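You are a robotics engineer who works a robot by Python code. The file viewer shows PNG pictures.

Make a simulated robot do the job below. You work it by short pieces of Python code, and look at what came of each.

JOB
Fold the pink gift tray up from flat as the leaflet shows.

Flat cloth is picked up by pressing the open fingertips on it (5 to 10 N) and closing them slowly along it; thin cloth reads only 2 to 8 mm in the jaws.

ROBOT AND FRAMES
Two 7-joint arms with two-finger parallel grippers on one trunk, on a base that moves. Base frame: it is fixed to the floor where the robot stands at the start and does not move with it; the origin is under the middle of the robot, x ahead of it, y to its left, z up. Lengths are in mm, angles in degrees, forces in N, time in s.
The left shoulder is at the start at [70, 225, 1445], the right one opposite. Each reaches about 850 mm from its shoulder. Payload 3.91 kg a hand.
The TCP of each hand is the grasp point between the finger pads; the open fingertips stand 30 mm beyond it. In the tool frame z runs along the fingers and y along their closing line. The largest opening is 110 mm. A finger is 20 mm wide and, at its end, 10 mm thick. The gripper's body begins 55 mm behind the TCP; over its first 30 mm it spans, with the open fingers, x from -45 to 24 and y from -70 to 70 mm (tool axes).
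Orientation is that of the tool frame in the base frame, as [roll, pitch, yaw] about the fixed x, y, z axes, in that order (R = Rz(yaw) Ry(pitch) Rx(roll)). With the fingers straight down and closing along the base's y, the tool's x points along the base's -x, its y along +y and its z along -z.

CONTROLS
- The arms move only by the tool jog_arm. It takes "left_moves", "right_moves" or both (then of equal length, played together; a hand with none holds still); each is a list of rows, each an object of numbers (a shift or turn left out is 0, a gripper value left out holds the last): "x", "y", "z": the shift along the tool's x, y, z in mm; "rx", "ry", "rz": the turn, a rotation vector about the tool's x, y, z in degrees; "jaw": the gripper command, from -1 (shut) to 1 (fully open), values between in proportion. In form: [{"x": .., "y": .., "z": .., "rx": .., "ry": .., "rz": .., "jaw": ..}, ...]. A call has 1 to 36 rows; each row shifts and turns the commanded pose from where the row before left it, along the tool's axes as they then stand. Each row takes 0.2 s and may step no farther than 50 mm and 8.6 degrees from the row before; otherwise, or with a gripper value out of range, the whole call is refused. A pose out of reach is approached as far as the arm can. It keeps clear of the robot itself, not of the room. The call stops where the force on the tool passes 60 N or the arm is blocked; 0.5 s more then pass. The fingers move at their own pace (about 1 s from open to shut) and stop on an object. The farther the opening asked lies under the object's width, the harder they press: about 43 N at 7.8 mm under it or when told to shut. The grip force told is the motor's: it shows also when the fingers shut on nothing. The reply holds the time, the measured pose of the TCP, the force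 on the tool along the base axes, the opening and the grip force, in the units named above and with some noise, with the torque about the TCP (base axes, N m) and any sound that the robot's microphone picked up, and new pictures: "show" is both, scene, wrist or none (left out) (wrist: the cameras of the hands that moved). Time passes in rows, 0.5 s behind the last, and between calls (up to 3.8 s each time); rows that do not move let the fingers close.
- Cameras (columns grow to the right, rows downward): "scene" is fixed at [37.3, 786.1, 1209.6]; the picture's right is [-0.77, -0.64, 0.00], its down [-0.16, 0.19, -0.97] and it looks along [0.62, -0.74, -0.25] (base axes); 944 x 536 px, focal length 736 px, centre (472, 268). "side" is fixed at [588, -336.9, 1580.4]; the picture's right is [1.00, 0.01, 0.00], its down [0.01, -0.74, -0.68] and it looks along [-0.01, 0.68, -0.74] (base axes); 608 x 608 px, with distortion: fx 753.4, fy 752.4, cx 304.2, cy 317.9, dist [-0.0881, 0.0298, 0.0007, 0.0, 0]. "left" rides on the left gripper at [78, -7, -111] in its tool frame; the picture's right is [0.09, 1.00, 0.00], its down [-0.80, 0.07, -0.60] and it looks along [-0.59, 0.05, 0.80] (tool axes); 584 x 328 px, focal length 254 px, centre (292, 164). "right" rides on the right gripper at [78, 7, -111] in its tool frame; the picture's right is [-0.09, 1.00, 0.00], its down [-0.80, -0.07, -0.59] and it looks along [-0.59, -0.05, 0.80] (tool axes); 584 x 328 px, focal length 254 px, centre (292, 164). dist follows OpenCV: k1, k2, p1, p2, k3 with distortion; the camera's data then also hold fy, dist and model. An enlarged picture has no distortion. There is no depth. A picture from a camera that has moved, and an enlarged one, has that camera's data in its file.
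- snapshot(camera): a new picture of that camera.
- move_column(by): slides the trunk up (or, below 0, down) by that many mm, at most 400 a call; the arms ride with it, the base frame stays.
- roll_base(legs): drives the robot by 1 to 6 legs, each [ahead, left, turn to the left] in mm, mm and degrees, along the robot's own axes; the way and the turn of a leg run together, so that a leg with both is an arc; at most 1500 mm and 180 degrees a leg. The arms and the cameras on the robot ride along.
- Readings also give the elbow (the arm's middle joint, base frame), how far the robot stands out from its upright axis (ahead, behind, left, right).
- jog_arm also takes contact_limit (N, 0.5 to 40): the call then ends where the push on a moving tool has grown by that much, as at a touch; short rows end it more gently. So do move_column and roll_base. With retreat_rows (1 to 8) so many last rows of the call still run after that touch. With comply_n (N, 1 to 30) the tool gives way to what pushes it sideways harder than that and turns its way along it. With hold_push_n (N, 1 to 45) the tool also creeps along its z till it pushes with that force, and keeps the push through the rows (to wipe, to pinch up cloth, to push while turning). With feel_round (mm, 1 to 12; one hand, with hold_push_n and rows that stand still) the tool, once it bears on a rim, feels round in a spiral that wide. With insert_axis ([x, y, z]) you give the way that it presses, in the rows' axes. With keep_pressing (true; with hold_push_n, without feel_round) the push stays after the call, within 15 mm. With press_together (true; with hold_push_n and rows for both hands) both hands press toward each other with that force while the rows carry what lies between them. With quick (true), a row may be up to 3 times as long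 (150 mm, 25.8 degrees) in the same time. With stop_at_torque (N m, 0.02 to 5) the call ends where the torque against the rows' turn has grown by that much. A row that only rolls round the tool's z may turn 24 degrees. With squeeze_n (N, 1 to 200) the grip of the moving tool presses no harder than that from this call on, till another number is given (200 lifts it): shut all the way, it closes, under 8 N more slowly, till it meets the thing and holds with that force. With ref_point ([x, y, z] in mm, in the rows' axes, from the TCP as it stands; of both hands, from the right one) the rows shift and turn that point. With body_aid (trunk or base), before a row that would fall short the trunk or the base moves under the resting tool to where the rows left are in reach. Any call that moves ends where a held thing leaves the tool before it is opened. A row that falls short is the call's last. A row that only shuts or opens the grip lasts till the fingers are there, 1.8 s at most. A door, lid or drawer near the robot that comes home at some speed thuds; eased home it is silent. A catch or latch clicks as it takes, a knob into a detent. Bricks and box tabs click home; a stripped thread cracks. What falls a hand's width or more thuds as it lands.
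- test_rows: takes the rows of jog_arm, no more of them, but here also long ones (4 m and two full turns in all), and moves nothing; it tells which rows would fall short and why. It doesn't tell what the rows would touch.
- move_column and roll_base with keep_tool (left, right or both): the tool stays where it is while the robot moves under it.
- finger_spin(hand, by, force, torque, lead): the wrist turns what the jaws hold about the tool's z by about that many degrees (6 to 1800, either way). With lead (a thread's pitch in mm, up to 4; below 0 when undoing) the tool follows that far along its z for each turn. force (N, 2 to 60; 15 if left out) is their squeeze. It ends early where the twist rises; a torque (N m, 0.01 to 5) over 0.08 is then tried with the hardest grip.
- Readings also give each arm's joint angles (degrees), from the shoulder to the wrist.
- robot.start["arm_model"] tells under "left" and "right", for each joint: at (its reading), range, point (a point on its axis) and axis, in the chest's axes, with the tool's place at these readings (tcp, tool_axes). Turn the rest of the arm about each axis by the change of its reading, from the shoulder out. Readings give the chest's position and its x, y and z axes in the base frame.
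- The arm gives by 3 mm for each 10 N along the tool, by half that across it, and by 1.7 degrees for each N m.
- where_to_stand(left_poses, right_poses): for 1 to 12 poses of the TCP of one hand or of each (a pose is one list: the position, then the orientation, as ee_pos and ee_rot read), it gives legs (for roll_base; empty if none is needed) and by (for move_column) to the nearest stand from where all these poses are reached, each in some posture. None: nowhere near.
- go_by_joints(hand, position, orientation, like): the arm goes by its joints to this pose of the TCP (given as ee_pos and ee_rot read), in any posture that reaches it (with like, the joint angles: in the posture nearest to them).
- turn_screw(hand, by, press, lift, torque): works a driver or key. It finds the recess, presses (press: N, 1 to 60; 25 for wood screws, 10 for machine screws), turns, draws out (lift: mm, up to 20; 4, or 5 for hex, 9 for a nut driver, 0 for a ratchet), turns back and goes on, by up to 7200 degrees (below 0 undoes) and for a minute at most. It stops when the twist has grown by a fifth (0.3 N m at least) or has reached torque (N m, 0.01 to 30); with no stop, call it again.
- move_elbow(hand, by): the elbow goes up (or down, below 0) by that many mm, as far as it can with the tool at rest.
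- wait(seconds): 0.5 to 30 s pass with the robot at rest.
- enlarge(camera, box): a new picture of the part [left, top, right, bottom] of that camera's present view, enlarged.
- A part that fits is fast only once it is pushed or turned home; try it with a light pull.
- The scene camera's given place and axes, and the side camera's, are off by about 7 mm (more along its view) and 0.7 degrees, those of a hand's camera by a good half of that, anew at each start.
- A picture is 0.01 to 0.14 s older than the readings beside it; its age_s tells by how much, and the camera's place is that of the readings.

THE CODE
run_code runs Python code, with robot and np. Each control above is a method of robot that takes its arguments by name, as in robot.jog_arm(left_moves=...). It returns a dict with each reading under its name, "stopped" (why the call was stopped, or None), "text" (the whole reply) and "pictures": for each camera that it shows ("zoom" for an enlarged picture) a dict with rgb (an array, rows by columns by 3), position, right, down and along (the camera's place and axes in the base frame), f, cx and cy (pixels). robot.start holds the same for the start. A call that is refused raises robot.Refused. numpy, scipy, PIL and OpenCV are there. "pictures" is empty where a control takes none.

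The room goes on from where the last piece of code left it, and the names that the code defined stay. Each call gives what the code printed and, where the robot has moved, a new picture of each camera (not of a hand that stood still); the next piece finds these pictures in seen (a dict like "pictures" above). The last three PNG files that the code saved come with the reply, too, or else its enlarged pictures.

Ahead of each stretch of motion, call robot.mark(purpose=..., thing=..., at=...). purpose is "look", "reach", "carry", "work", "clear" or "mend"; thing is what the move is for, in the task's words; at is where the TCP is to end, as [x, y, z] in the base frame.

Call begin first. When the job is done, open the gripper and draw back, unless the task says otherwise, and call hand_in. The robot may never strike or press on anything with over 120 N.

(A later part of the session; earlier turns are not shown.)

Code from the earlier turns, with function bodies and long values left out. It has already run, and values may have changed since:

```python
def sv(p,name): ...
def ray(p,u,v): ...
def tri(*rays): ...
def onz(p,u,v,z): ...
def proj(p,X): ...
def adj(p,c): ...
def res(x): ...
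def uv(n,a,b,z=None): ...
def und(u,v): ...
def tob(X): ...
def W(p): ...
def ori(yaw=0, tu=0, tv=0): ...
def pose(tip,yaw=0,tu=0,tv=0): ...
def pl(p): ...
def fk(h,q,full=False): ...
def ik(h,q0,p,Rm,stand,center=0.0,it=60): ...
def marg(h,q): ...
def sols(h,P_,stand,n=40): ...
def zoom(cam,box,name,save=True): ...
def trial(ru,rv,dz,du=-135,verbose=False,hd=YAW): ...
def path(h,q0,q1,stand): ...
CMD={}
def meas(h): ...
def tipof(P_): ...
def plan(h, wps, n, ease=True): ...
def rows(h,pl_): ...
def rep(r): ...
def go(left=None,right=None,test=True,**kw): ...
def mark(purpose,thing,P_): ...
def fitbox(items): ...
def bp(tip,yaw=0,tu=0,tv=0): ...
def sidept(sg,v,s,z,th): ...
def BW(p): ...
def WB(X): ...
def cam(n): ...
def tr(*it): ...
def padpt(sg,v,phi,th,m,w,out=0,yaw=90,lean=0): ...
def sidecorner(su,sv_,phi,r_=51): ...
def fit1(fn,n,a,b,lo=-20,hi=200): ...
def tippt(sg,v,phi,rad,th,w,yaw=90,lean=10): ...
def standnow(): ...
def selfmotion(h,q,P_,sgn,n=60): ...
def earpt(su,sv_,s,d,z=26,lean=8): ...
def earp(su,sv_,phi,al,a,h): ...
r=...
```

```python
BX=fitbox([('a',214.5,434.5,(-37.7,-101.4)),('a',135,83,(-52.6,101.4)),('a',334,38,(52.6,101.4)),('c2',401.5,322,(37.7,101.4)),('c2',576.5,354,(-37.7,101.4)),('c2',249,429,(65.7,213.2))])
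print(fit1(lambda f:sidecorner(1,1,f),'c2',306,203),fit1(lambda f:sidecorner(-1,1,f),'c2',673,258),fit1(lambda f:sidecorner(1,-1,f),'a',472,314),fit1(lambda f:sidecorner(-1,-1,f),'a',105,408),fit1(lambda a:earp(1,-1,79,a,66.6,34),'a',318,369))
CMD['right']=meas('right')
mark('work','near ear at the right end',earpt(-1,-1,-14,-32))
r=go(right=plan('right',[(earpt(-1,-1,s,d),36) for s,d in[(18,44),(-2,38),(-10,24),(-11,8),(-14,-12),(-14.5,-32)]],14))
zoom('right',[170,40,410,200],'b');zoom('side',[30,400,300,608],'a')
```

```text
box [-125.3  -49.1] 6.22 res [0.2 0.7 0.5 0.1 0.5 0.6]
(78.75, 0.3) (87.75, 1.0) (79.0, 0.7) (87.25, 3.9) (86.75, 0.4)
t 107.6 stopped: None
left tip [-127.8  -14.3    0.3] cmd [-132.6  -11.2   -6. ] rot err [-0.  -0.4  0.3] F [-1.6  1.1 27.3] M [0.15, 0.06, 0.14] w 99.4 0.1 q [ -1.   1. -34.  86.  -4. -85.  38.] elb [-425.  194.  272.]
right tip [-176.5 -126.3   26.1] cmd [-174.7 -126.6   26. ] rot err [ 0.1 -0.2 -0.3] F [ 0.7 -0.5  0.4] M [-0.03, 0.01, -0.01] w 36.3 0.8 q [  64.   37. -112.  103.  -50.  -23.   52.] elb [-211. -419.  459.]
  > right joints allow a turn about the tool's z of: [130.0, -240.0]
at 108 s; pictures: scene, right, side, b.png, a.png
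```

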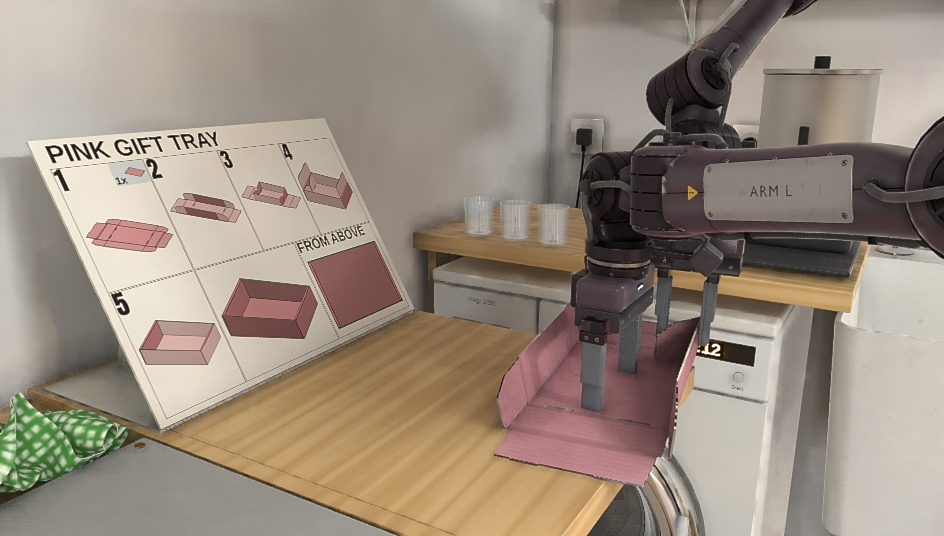

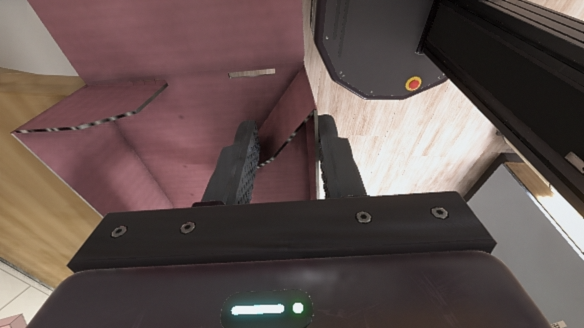

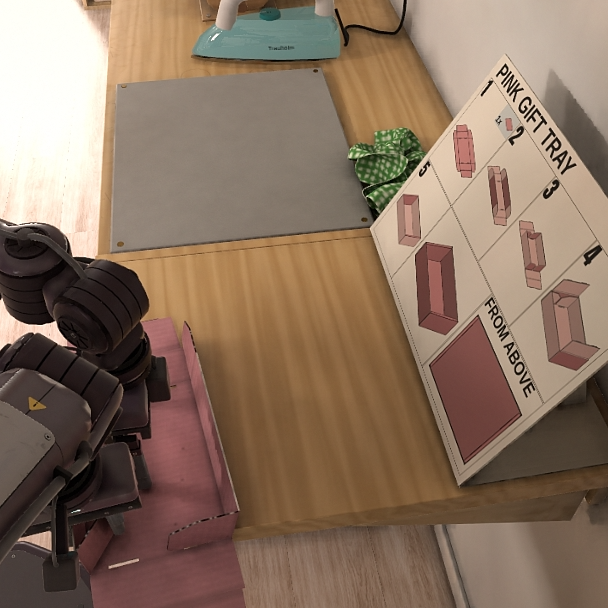

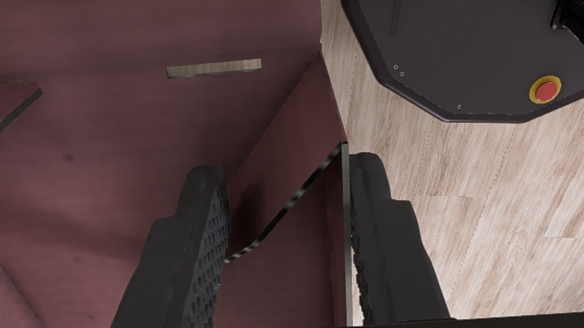

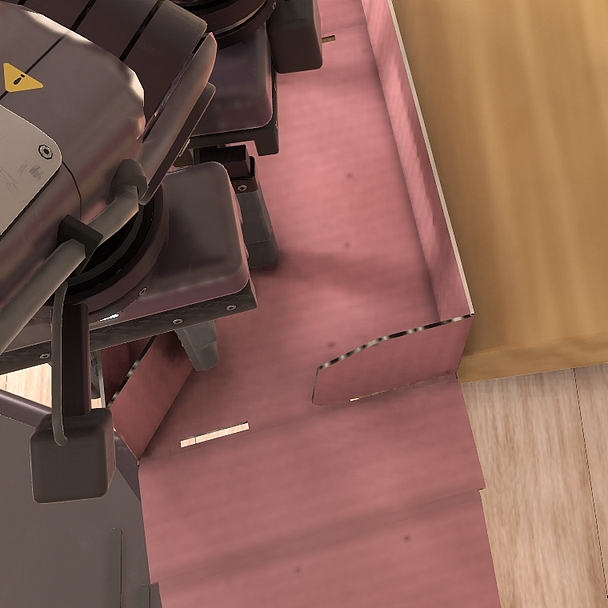

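```python
print(fit1(lambda a:earp(-1,-1,85,a,42,47),'b',258,241))
rep(robot.wait(seconds=6))
p,Rm=meas('left');CMD['left']=(p-np.array([0,0,6.0]),Rm)
mark('reach','far ear at the left end, and the base to hold',earpt(1,1,54,42))
PLl=plan('left',[(bp([0,39,18],-9),100),(bp([8,80,62],-40,0,3),36),(earpt(1,1,-10,20,66),36),(earpt(1,1,50,38,62),36),(earpt(1,1,54,42,26),36,1.5)],28)
PLr=plan('right',[(earpt(-1,-1,-14,-6,32),36,1.5),(earpt(-1,-1,-14,15,46),36,1.5),(earpt(-1,-1,-28,14,66),36),(bp([0,-46,60],90),70),(bp([0,-40,3.5],90),70)],28)
r=go(left=PLl,right=PLr)
CMD['right']=meas('right');CMD['left']=meas('left')
mark('work','base of the tray (hold it down)',bp([0,-40,0],90))
r=go(right=plan('right',[(bp([0,-40,-3],90),70)],3),hold_push_n=20,keep_pressing=True)
zoom('scene',[440,270,740,500],'c2')
```

```text
(139.0, 8.1)
t 113.6 stopped: None
left tip [-127.7  -14.4    0.3] cmd [-132.6  -11.2   -6. ] rot err [-0.  -0.4  0.3] F [-1.3  0.9 27.6] M [0.15, 0.08, 0.07] w 99.4 0.0 q [ -1.   1. -34.  86.  -4. -85.  38.] elb [-425.  194.  272.]
right tip [-176.5 -126.7   26.2] cmd [-174.7 -126.6   26. ] rot err [ 0.1 -0.2 -0.3] F [ 0.   0.7 -0.1] M [-0.02, 0.01, -0.03] w 36.0 0.3 q [  64.   37. -112.  103.  -50.  -23.   52.] elb [-214. -418.  458.]
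t 120.2 stopped: None
left tip [-20.3 112.9  19.4] cmd [-15.8 109.4  26. ] rot err [ 0.2  0.6 -0.1] F [ 0.7  0.5 -0.7] M [-0.01, 0.02, -0.01] w 36.3 0.0 q [  8.  -5.   3.  78. -31. -85. -55.] elb [-374.  172.  279.]
right tip [-122.   -87.6    5.1] cmd [-120.9  -88.9    3.5] rot err [ 0.4 -0.1 -0. ] F [-0.4  0.5 -0.6] M [0.01, 0.03, 0.05] w 70.1 0.1 q [  65.   20. -112.   85.  -58.  -21.   58.] elb [-179. -334.  444.]
  > left joints allow a turn about the tool's z of: [240.0, -90.0]
  > right joints allow a turn about the tool's z of: [300.0, -250.0]
t 121.3 stopped: None
left tip [-20.4 113.6  19.3] cmd [-20.3 112.9  19.4] rot err [ 0.  -0.1  0. ] F [-0.8 -0.5 -0.6] M [0.0, 0.02, 0.04] w 36.3 0.1 q [  9.  -5.   3.  78. -31. -85. -55.] elb [-371.  174.  279.]
right tip [-121.2  -89.3    0.8] cmd [-120.9  -88.9   -3. ] rot err [-0.1 -0.1  0.1] F [-3.8 -3.2 29. ] M [-0.07, 0.17, -0.06] w 70.1 0.1 q [  65.   19. -112.   83.  -58.  -20.   57.] elb [-177. -331.  443.]
  > right joints allow a turn about the tool's z of: [290.0, -250.0]
at 121 s; pictures: scene, right, left, side, c2.png
```

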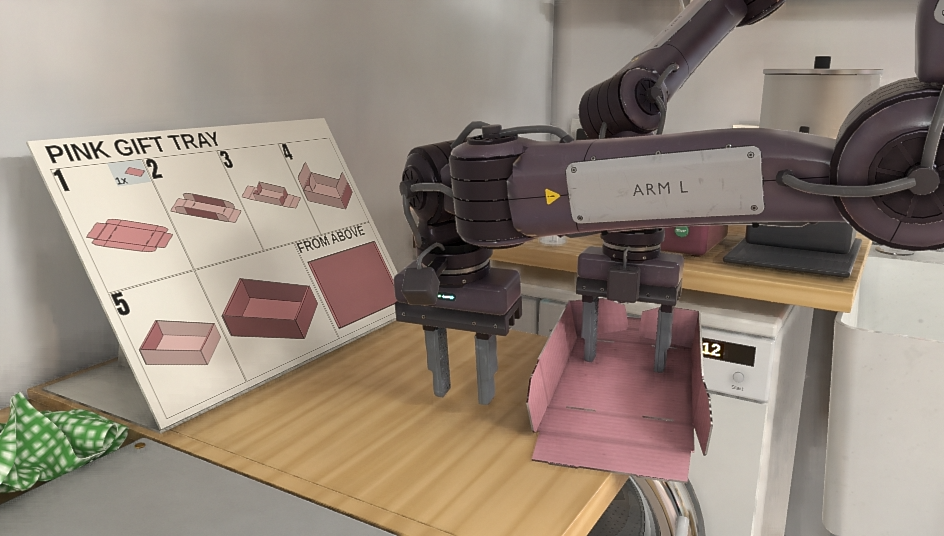

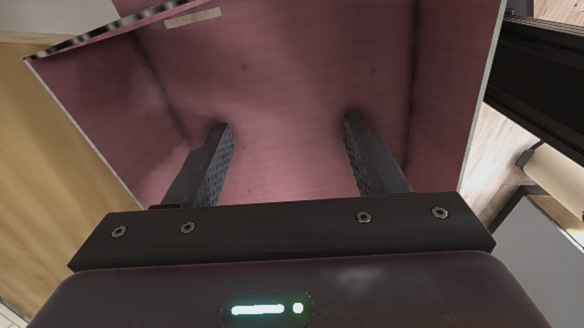

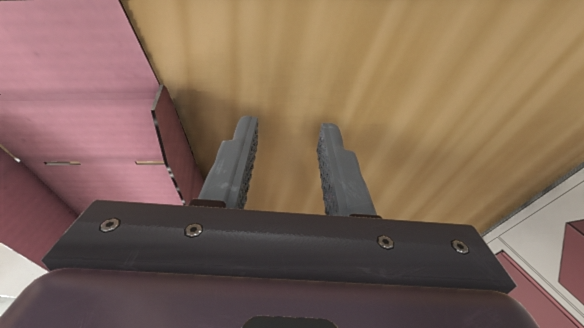

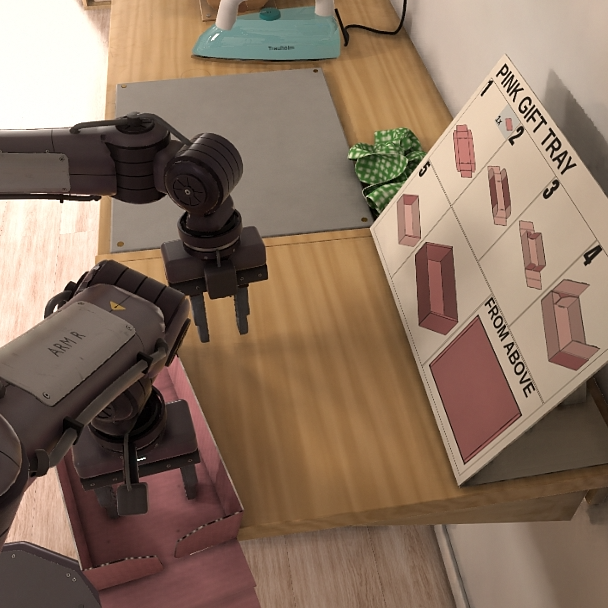

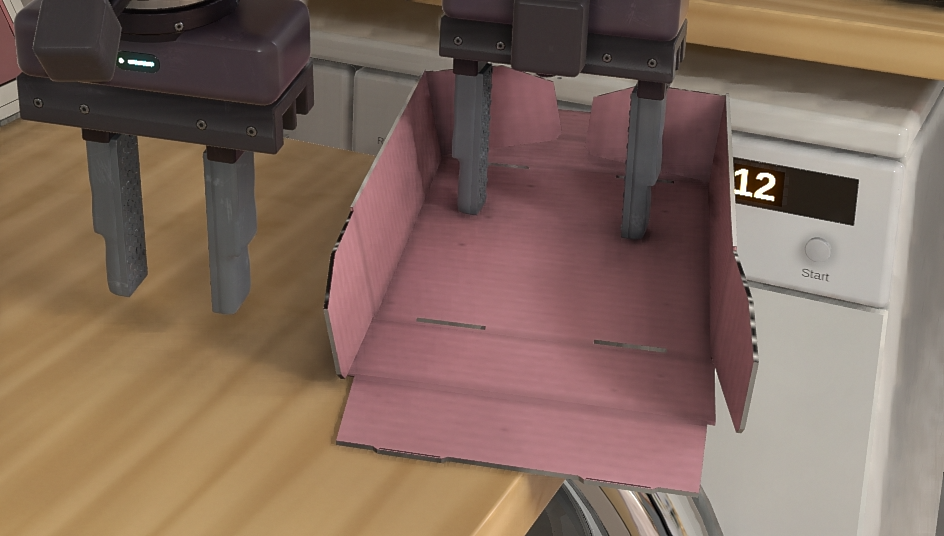

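```python
zoom('side',[30,400,300,608],'a');zoom('left',[0,60,260,220],'b');zoom('right',[0,0,584,200],'b2')
```

```text
at 121 s; pictures: a.png, b.png, b2.png
```

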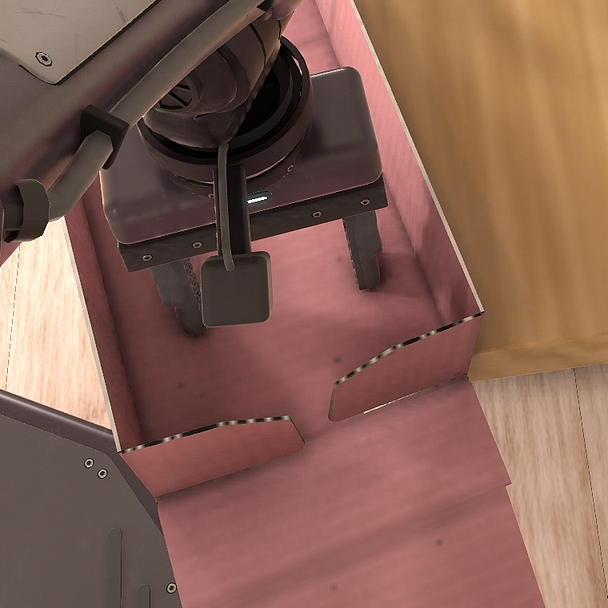

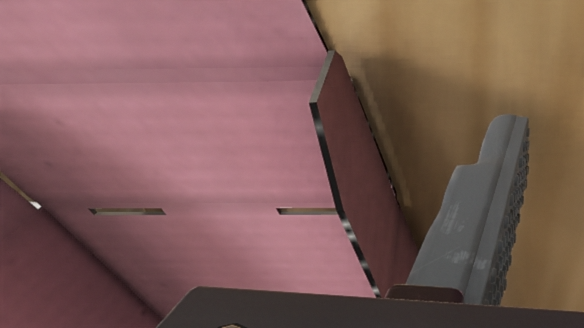

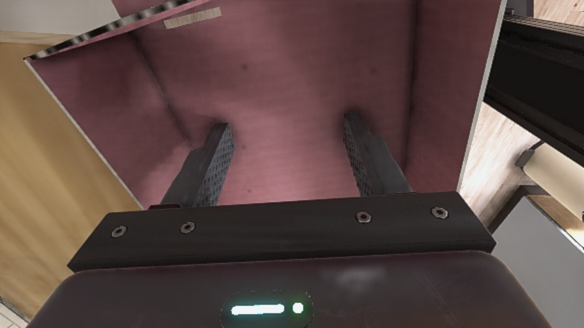

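```python
BX=fitbox([('a',469,378,(72,-106)),('a',158,499,(-72,-106)),('a',510,484,(71.8,-158.1)),('c2',451,324,(37.7,101.4)),('c2',629,346,(-37.7,101.4)),('c2',336,441,(65.7,213.2)),('c2',699,491,(-65.7,213.2))])
print(fit1(lambda f:sidecorner(1,1,f),'c2',353,206),fit1(lambda f:sidecorner(-1,1,f),'c2',735,247),fit1(lambda f:sidecorner(1,-1,f),'a',484,312),fit1(lambda f:sidecorner(-1,-1,f),'a',119,452),fit1(lambda a:earp(1,-1,79,a,66.6,34),'a',335,384),fit1(lambda a:earp(-1,-1,84,a,66.6,34),'a',290,418))
print(WB(uv('b',127,212)[1]),WB(CMD['left'][0]+CMD['left'][1].apply([0,0,30])))
mark('work','far ear at the left end',earpt(1,1,-12,-31))
r=go(left=plan('left',[(earpt(1,1,s,d),36) for s,d in[(44,42),(20,44),(2,38),(-4,24),(-5,8),(-10,-12),(-13,-32)]],15))
zoom('left',[170,40,410,200],'b')
rep(robot.wait(seconds=6))
```

```text
box [-131.6  -60.9] 13.14 res [0.3 1.8 1.6 0.6 0.4 0.7 1.4]
(79.0, 2.9) (85.25, 1.7) (78.0, 0.5) (85.25, 1.1) (86.5, 0.6) (83.0, 3.8)
[-39.3 101.2   0. ] [147.9 143.9  19.4]
t 124.6 stopped: None
left tip [-90.2  23.   27.2] cmd [-90.5  22.3  26. ] rot err [-0.2 -0.  -0.2] F [0.3 0.5 0.3] M [0.01, -0.0, 0.02] w 36.3 0.1 q [ -3.  -4. -15.  91. -23. -84. -40.] elb [-436.  173.  271.]
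right tip [-119.1  -87.9    0.4] cmd [-120.9  -88.9   -3. ] rot err [ 0.  -0.   0.3] F [-3.3 -0.8 20. ] M [-0.0, 0.08, 0.02] w 70.1 0.0 q [  65.   19. -112.   83.  -58.  -20.   57.] elb [-177. -331.  443.]
  > left joints allow a turn about the tool's z of: [190.0, -90.0]
t 130.6 stopped: None
left tip [-90.6  22.9  27. ] cmd [-90.5  22.3  26. ] rot err [-0.3 -0.1 -0.2] F [0.6 1.  0. ] M [0.04, -0.03, 0.01] w 35.7 0.5 q [ -3.  -4. -15.  91. -23. -84. -40.] elb [-436.  173.  271.]
right tip [-118.7  -87.7    0.4] cmd [-120.9  -88.9   -3. ] rot err [-0.   0.   0.4] F [-1.6 -0.7 19.9] M [0.01, 0.11, 0.11] w 70.1 0.0 q [  65.   19. -112.   83.  -58.  -20.   56.] elb [-177. -331.  443.]
at 131 s; pictures: scene, left, side, b.png
```

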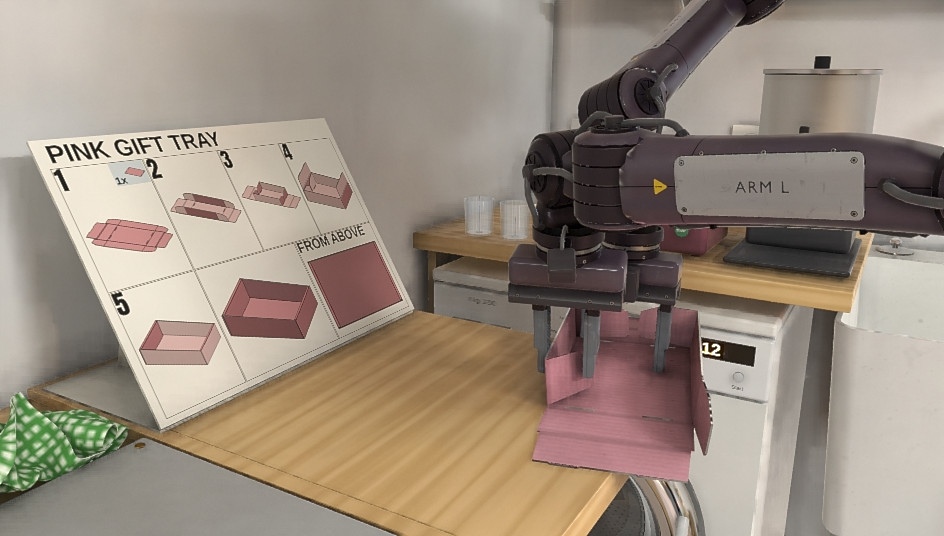

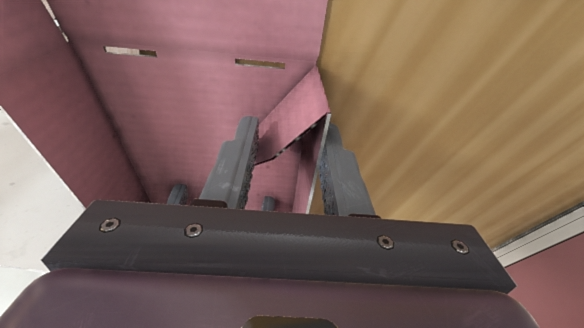

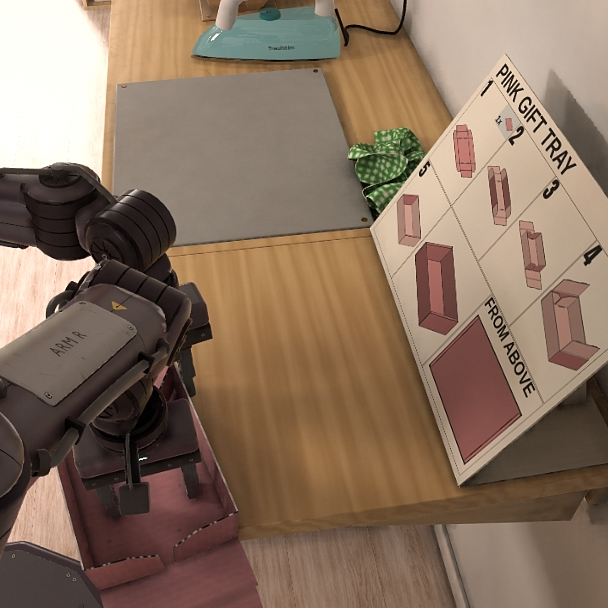

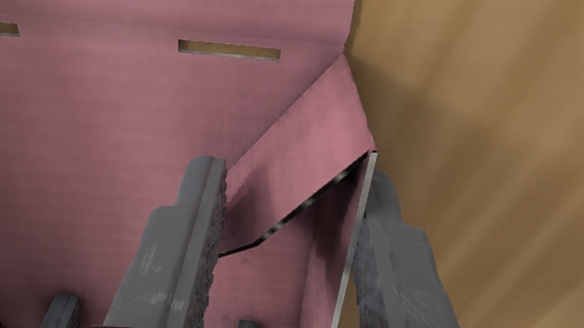

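```python
mark('reach','near ear at the left end',earpt(-1,1,58,42))
r=go(left=plan('left',[(earpt(1,1,-9,-5,32),36,1.5),(earpt(1,1,-7,16,46),36,1.5),(earpt(1,1,-22,22,66),36),(earpt(-1,1,0,38,66),36),(earpt(-1,1,54,42,60),36),(earpt(-1,1,58,42,26),36,1.5)],18))
assert np.linalg.norm(r['left_force'])<3
mark('work','near ear at the left end',earpt(-1,1,-14,-33))
r=go(left=plan('left',[(earpt(-1,1,s,d),36) for s,d in[(18,44),(-2,38),(-8,24),(-9,8),(-13,-12),(-14.5,-33)]],14))
zoom('left',[170,40,410,200],'b')
rep(robot.wait(seconds=6))
```

```text
t 135.2 stopped: None
left tip [-290.    50.5   25.6] cmd [-291.3   51.4   26. ] rot err [-0.3 -0.1 -0.3] F [-0.5  0.8  0.3] M [0.01, -0.0, -0.02] w 35.4 0.1 q [-34.  18. -26. 118. -19. -74. -27.] elb [-580.  283.  320.]
right tip [-120.   -89.3    1.3] cmd [-120.9  -88.9   -3. ] rot err [-0.1 -0.   0.5] F [-1.6 -1.2 18.9] M [-0.02, 0.09, 0.12] w 70.1 0.1 q [  65.   19. -112.   83.  -58.  -20.   56.] elb [-179. -330.  443.]
  > left joints allow a turn about the tool's z of: [270.0, -140.0]
t 138.5 stopped: None
left tip [-204.    -6.8   26.2] cmd [-203.7   -5.1   26. ] rot err [-0.2 -0.  -0.2] F [ 0.  -0.3 -0.4] M [-0.01, -0.02, 0.0] w 35.7 0.4 q [-17.   6. -29. 105. -21. -81. -27.] elb [-507.  216.  279.]
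right tip [-119.9  -89.2    1.3] cmd [-120.9  -88.9   -3. ] rot err [-0.   0.   0.4] F [-1.4 -0.2 20.1] M [-0.03, 0.1, 0.13] w 70.1 0.1 q [  65.   19. -112.   83.  -58.  -20.   56.] elb [-175. -331.  441.]
  > left joints allow a turn about the tool's z of: [140.0, -160.0]
t 144.5 stopped: None
left tip [-203.8   -6.7   26.2] cmd [-203.7   -5.1   26. ] rot err [-0.3 -0.1 -0.2] F [ 0.7 -0.5  0.1] M [0.01, 0.01, 0.02] w 35.7 0.3 q [-17.   6. -29. 105. -21. -81. -27.] elb [-507.  216.  279.]
right tip [-119.8  -89.1    1.3] cmd [-120.9  -88.9   -3. ] rot err [-0.   0.   0.4] F [-1.4 -0.9 20.1] M [-0.05, 0.12, 0.13] w 70.1 0.2 q [  65.   19. -112.   83.  -58.  -20.   56.] elb [-175. -331.  441.]
at 144 s; pictures: scene, left, side, b.png
```

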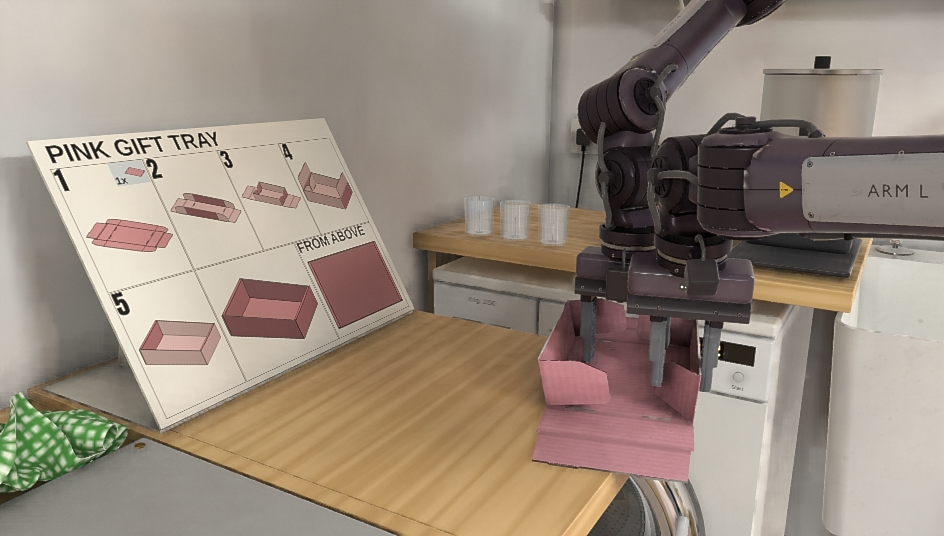

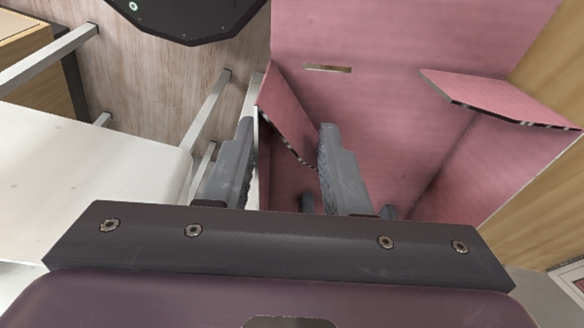

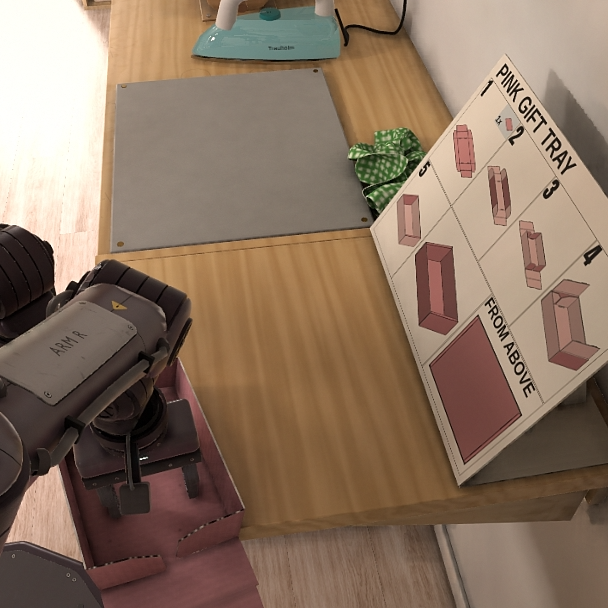

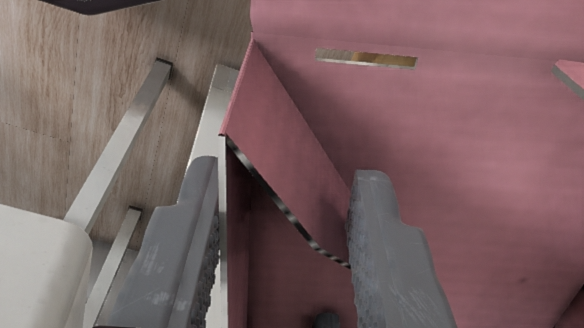

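```python
def flappt(sv_,phi,m,yaw,th=35,out=0,rad=42):
    f=np.radians(phi);a=np.radians(th)
    K=np.array([-71.7-out,sv_*(106+rad*np.cos(f)+0.8*np.sin(f)),rad*np.sin(f)-0.6-0.8*np.cos(f)])
    return bp(K-m*np.array([-np.sin(a),0,np.cos(a)])+[-10*np.cos(a),sv_*10,-10*np.sin(a)],yaw,-th)
mark('reach','left end wall of the tray',flappt(1,0,24,-90,35,3))
r=go(left=plan('left',[(earpt(-1,1,-12,-5,32),36,1.5),(earpt(-1,1,-10,22,38),36,1.5),(earpt(-1,1,0,45,36),0),(flappt(1,0,-10,-90,33,6),0),(flappt(1,0,26,-90,35,3),0,1.5)],17))
zoom('scene',[500,280,800,510],'c2')
```

```text
Traceback (most recent call last):
  File "code59", line 7, in <module>
    r=go(left=plan('left',[(earpt(-1,1,-12,-5,32),36,1.5),(earpt(-1,1,-10,22,38),36,1.5),(earpt(-1,1,0,45,36),0),(flappt(1,0,-10,-90,33,6),0),(flappt(1,0,26,-90,35,3),0,1.5)],17))
  File "code16", line 41, in go
    r=robot.jog_arm(**a,**kw)
Refused: row 9 steps farther than a row can; nothing moved
at 144 s; pictures: scene, side
```

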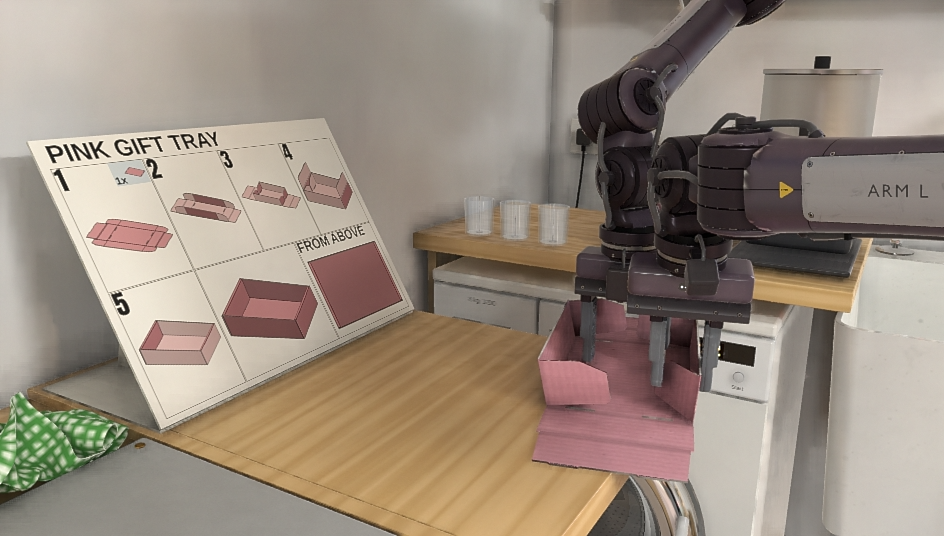

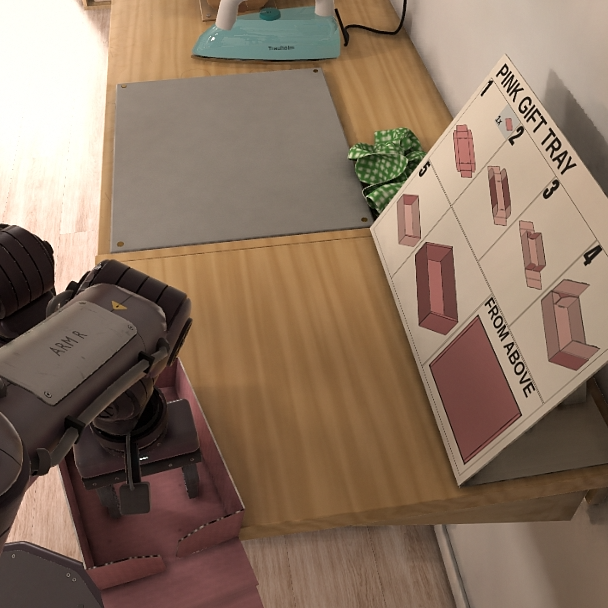

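```python
r=go(left=plan('left',[(earpt(-1,1,-12,-5,32),36,1.3),(earpt(-1,1,-10,22,38),36,1.3),(bp([-76,148,34],-90,-14,4),0),(flappt(1,0,-10,-90,31,6),0,1.2),(flappt(1,0,26,-90,35,3),0,1.3)],19))
assert np.linalg.norm(r['left_force'])<3
mark('work','left end wall of the tray',flappt(1,90,24,-90))
r=go(left=plan('left',[(flappt(1,f,24,-90),0) for f in(8,20,35,50,65,78)],12))
zoom('scene',[500,250,800,480],'c2')
```

```text
t 148.8 stopped: None
left tip [-232.1   77.2  -31.5] cmd [-233.7   77.5  -28.4] rot err [-0.2 -0.   0. ] F [ 0.  -0.5  0. ] M [-0.03, 0.01, 0.01] w 0.3 33.4 q [  24.   28. -117.   94.   64.  -69.  -24.] elb [-335.  327.  315.]
right tip [-119.6  -89.     1.3] cmd [-120.9  -88.9   -3. ] rot err [-0.   0.   0.4] F [-0.5 -1.3 19.8] M [-0.06, 0.1, 0.14] w 70.1 0.0 q [  65.   19. -112.   83.  -58.  -20.   56.] elb [-175. -331.  441.]
  > left joints allow a turn about the tool's z of: [300.0, -260.0]
t 151.6 stopped: None
left tip [-224.6   45.2   13.9] cmd [-224.5   46.3   14.9] rot err [-0.1  0.1 -0.1] F [-1.4  0.5 -0.4] M [0.04, 0.01, 0.01] w 0.3 33.1 q [  36.   20. -130.  100.   76.  -83.  -26.] elb [-277.  289.  334.]
right tip [-118.3  -88.6    0.5] cmd [-120.9  -88.9   -3. ] rot err [-0.1 -0.   0.4] F [ 0.8 -1.2 19.5] M [-0.07, 0.12, 0.07] w 70.1 0.0 q [  65.   19. -111.   83.  -58.  -20.   57.] elb [-175. -331.  441.]
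  > left joints allow a turn about the tool's z of: [320.0, -270.0]
at 152 s; pictures: scene, left, side, c2.png
```

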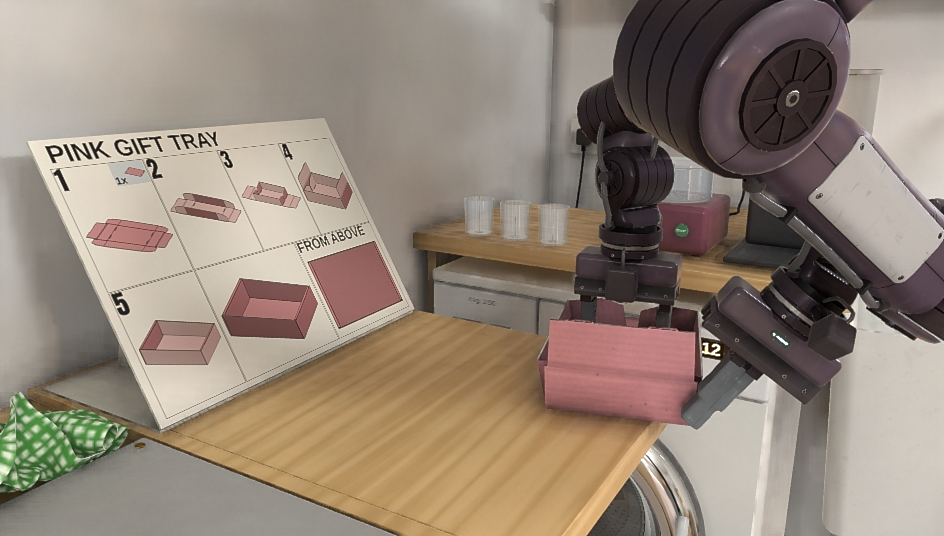

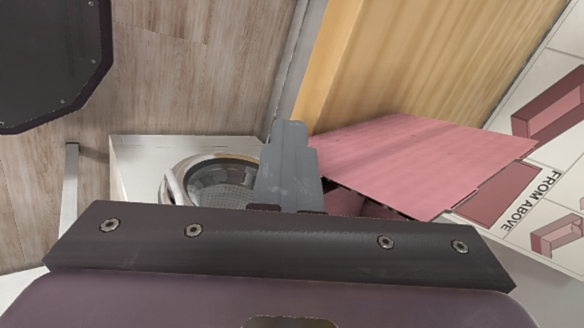

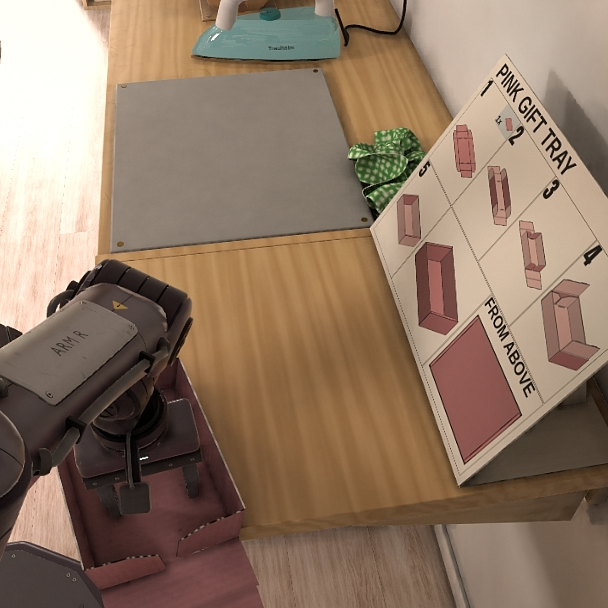

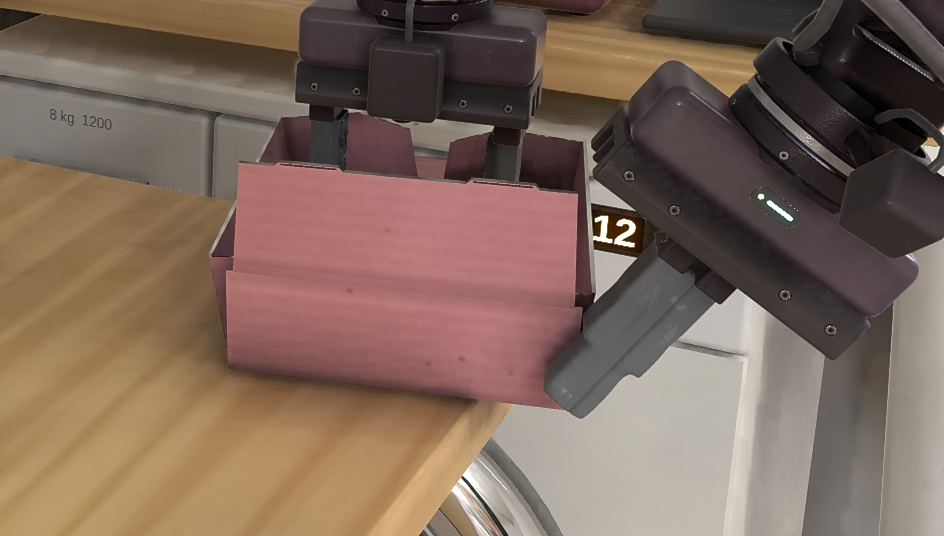

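```python
def endp(sv_,g,u,rr): return np.array([u,sv_*(106+rr*np.cos(np.radians(g))),-0.6+rr*np.sin(np.radians(g))])
print(fit1(lambda g:endp(1,g,65.7,107.2),'c2',239,163),fit1(lambda g:endp(1,g,-65.7,107.2),'c2',576,194),fit1(lambda g:endp(1,g,71.8,52),'c2',226,271))
r=go(left=plan('left',[(flappt(1,88,24,-90,32),0),(flappt(1,96,24,-90,30),0)],5,False),contact_limit=6)
zoom('scene',[500,250,800,480],'c2')
rep(robot.wait(seconds=8))
```

```text
(75.0, 3.1) (75.5, 3.3) (74.5, 3.5)
t 153.0 stopped: stopped in row 5 (left hand): the force on the tool changed by as much as was asked; the commanded pose now lies on the row's line, as far along as the tool got
left tip [-223.6   39.6   14.3] cmd [-223.6   39.6   14.3] rot err [0. 0. 0.] F [-1.1  1.5  1.7] M [-0.0, -0.06, 0.01] w 0.3 33.3 q [  30.   25. -119.  102.   68.  -80.  -27.] elb [-302.  308.  323.]
right tip [-118.2  -88.6    0.5] cmd [-120.9  -88.9   -3. ] rot err [-0.1 -0.   0.3] F [ 1.  -1.6 19.6] M [0.0, 0.12, 0.02] w 70.1 0.1 q [  65.   19. -111.   83.  -58.  -20.   57.] elb [-175. -331.  441.]
  > left joints allow a turn about the tool's z of: [310.0, -270.0]
  > stopped in row 5 (left hand): the force on the tool changed by as much as was asked; the commanded pose now lies on the row's line, as far along as the tool got
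t 161.0 stopped: None
left tip [-223.4   38.8   13.6] cmd [-223.6   39.6   14.3] rot err [-0.3  0.3 -0.1] F [-2.6  0.3  0.4] M [0.02, -0.02, 0.0] w 0.3 33.4 q [  29.   26. -118.  102.   66.  -79.  -27.] elb [-307.  312.  324.]
right tip [-118.1  -88.6    0.5] cmd [-120.9  -88.9   -3. ] rot err [-0.1 -0.   0.3] F [ 0.4 -1.7 18.6] M [-0.05, 0.18, 0.01] w 70.1 0.1 q [  65.   19. -111.   83.  -58.  -20.   57.] elb [-175. -331.  441.]
at 161 s; pictures: scene, left, side, c2.png
```

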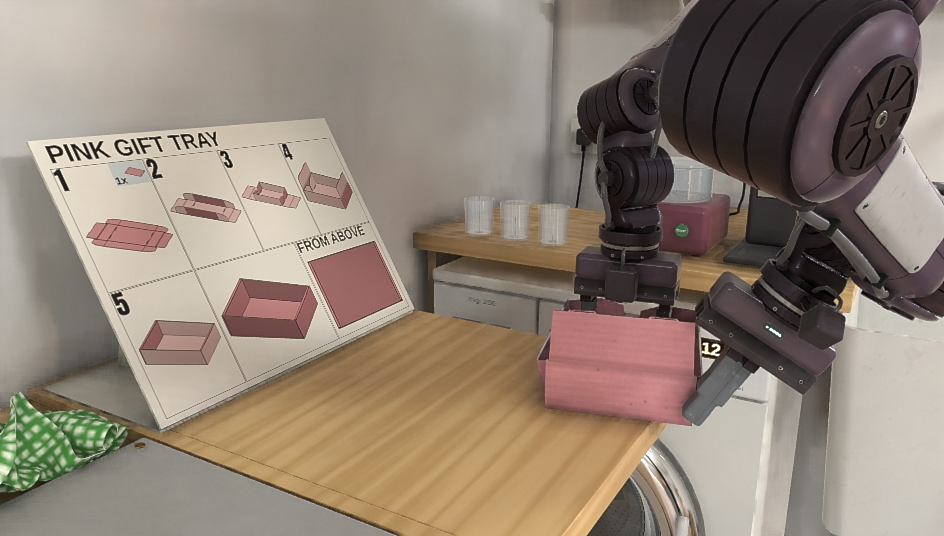

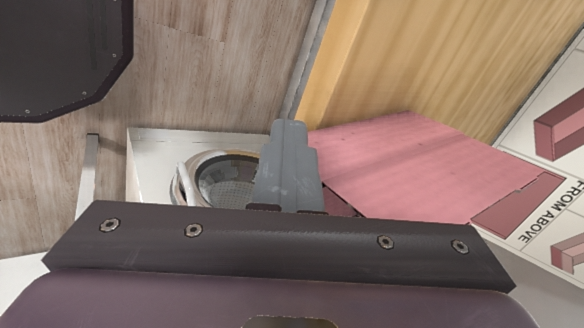

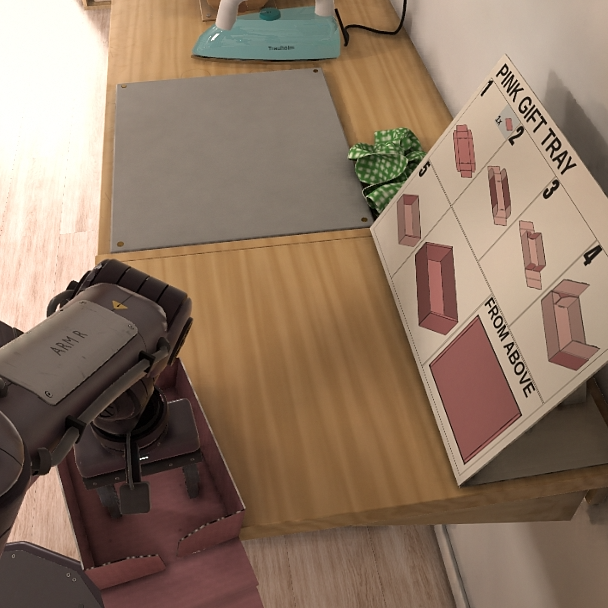

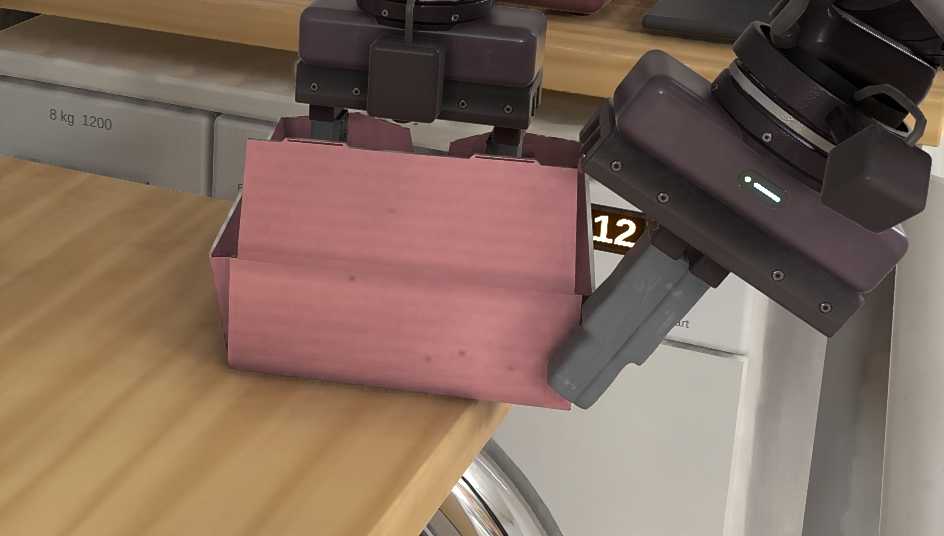

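```python
print(fit1(lambda g:endp(1,g,65.7,107.2),'c2',248,140))
p,Rm=meas('right');CMD['right']=(np.r_[CMD['right'][0][:2],p[2]-7.5],CMD['right'][1]);CMD['left']=meas('left')
PLl=plan('left',[(flappt(1,72,23,-90,29),0,2),(flappt(1,52,20,-90,27),0,2),(flappt(1,52,-12,-90,24),0),(bp([-84,105,66],-90,-14),0),(bp([-20,52,66],-90,-3),0),(bp([0,48,48],-90),70,1.5),(bp([0,48,4],-90),70,1.5)],32)
PLr=plan('right',[(bp([5,-32,25],83),0),(bp([2,-62,66],72),0),(bp([-40,-140,66],40,-12),0),(flappt(-1,0,-14,4,32,7),0),(flappt(-1,0,24,0,35,5),0,1.5)],32)
print(robot.test_rows(left_moves=rows('left',PLl),right_moves=rows('right',PLr))['text'])
print(max(np.linalg.norm([a['rx'],a['ry'],a['rz']]) for a in rows('right',PLr)))
```

```text
(85.75, 2.7)
every row is in reach
6.1619334193913
at 161 s; pictures: scene, side
```

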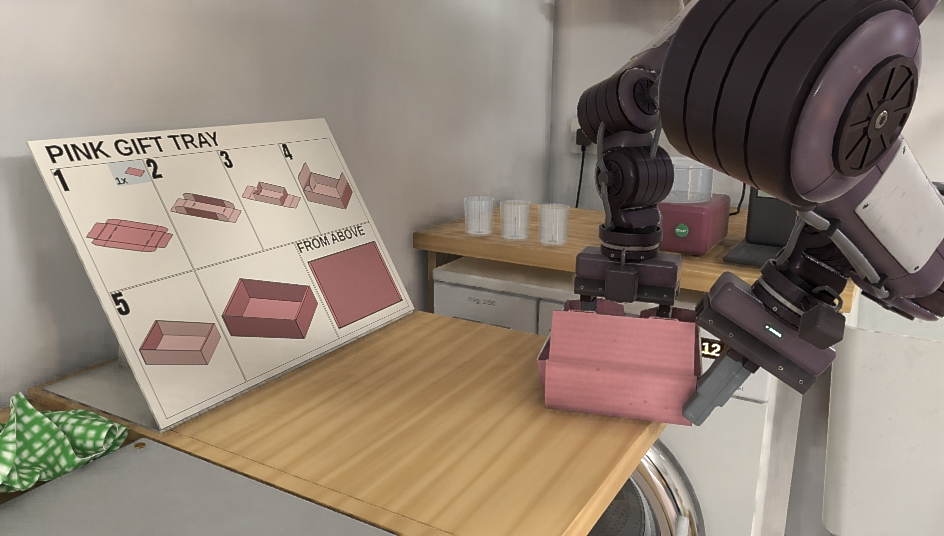

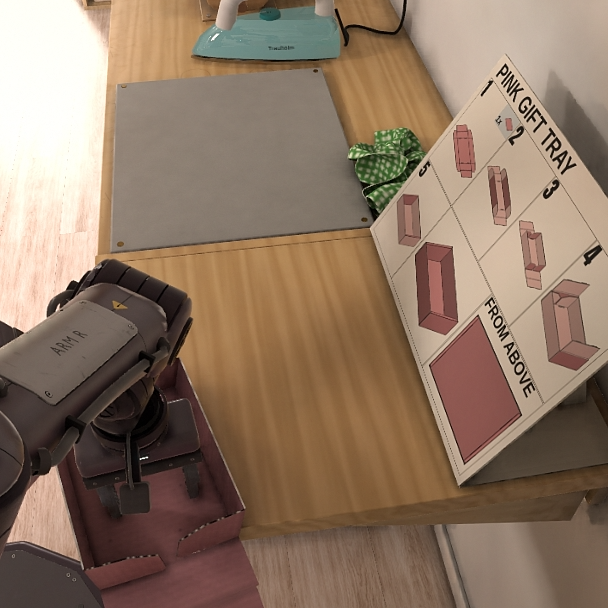

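```python
mark('clear','left end wall of the tray',flappt(1,50,-12,-90,24))
r=go(left=plan('left',[(flappt(1,72,23,-90,29),0),(flappt(1,50,20,-90,27),0),(flappt(1,50,-12,-90,24),0,0.6)],8))
mark('reach','base of the tray, and the right end wall',bp([0,48,0],-90))
PLl=plan('left',[(bp([-88,112,66],-90,-15),0),(bp([-20,54,68],-90,-3),0),(bp([0,48,50],-90),70,1.5),(bp([0,48,4],-90),70,1.5)],25)
PLr=plan('right',[(bp([5,-32,25],83),0),(bp([2,-62,68],72),0),(bp([-40,-140,66],40,-12),0),(flappt(-1,0,-16,0,35,6),0)],25)
r=go(left=PLl,right=PLr)
CMD['right']=meas('right');CMD['left']=meas('left')
mark('work','base of the tray (hold it down)',bp([0,48,0],-90))
r=go(left=plan('left',[(bp([0,48,-3],-90),70)],3),hold_push_n=22,keep_pressing=True)
zoom('scene',[500,250,800,480],'c2');zoom('side',[0,330,300,608],'a')
```

```text
t 162.8 stopped: None
left tip [-247.8   60.1   39.2] cmd [-247.7   59.5   38. ] rot err [ 0.3  0.1 -0.5] F [ 0.9 -0.2  0.2] M [0.02, 0.04, 0.02] w 0.3 33.9 q [  26.   35. -110.  114.   58.  -81.  -29.] elb [-331.  359.  336.]
right tip [-118.1  -88.5    0.5] cmd [-120.9  -88.9   -7. ] rot err [-0.1 -0.   0.3] F [ 0.8 -1.6 18.9] M [-0.09, 0.09, -0.02] w 70.1 0.1 q [  65.   19. -111.   83.  -58.  -20.   57.] elb [-175. -331.  441.]
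  > left joints allow a turn about the tool's z of: [310.0, -280.0]
t 168.9 stopped: None
left tip [-142.4  -13.9    6. ] cmd [-142.5  -14.2    4. ] rot err [ 0.1  0.  -0.5] F [-0.3 -0.6  0.9] M [0.01, -0.01, -0.01] w 69.6 0.0 q [ -2.  -1. -40.  88.  33. -86. -70.] elb [-432.  182.  269.]
right tip [-187.2 -239.1    7.1] cmd [-188.3 -236.4    6. ] rot err [-0.4  0.2  0.3] F [-0.1  1.1 -0.4] M [0.0, 0.0, 0.03] w 0.3 32.7 q [  39.   62. -120.  112.   31.  -40.   69.] elb [-344. -505.  445.]
  > left joints allow a turn about the tool's z of: [280.0, -50.0]
  > right joints allow a turn about the tool's z of: [110.0, -250.0]
t 169.9 stopped: None
left tip [-142.5  -13.1    0.7] cmd [-142.5  -14.2   -3. ] rot err [ 0.1  0.  -0.3] F [-4.9  7.6 32. ] M [0.17, 0.16, -0.16] w 69.6 0.0 q [ -2.  -2. -39.  86.  33. -84. -70.] elb [-431.  175.  273.]
right tip [-189.4 -236.3    7.9] cmd [-187.2 -239.1    7.1] rot err [-0.  -0.2 -0.1] F [-0.4  0.9  0. ] M [-0.01, -0.03, 0.0] w 0.3 32.3 q [  39.   62. -120.  111.   31.  -40.   70.] elb [-343. -507.  444.]
  > left joints allow a turn about the tool's z of: [280.0, -30.0]
at 170 s; pictures: scene, right, left, side, c2.png, a.png
```

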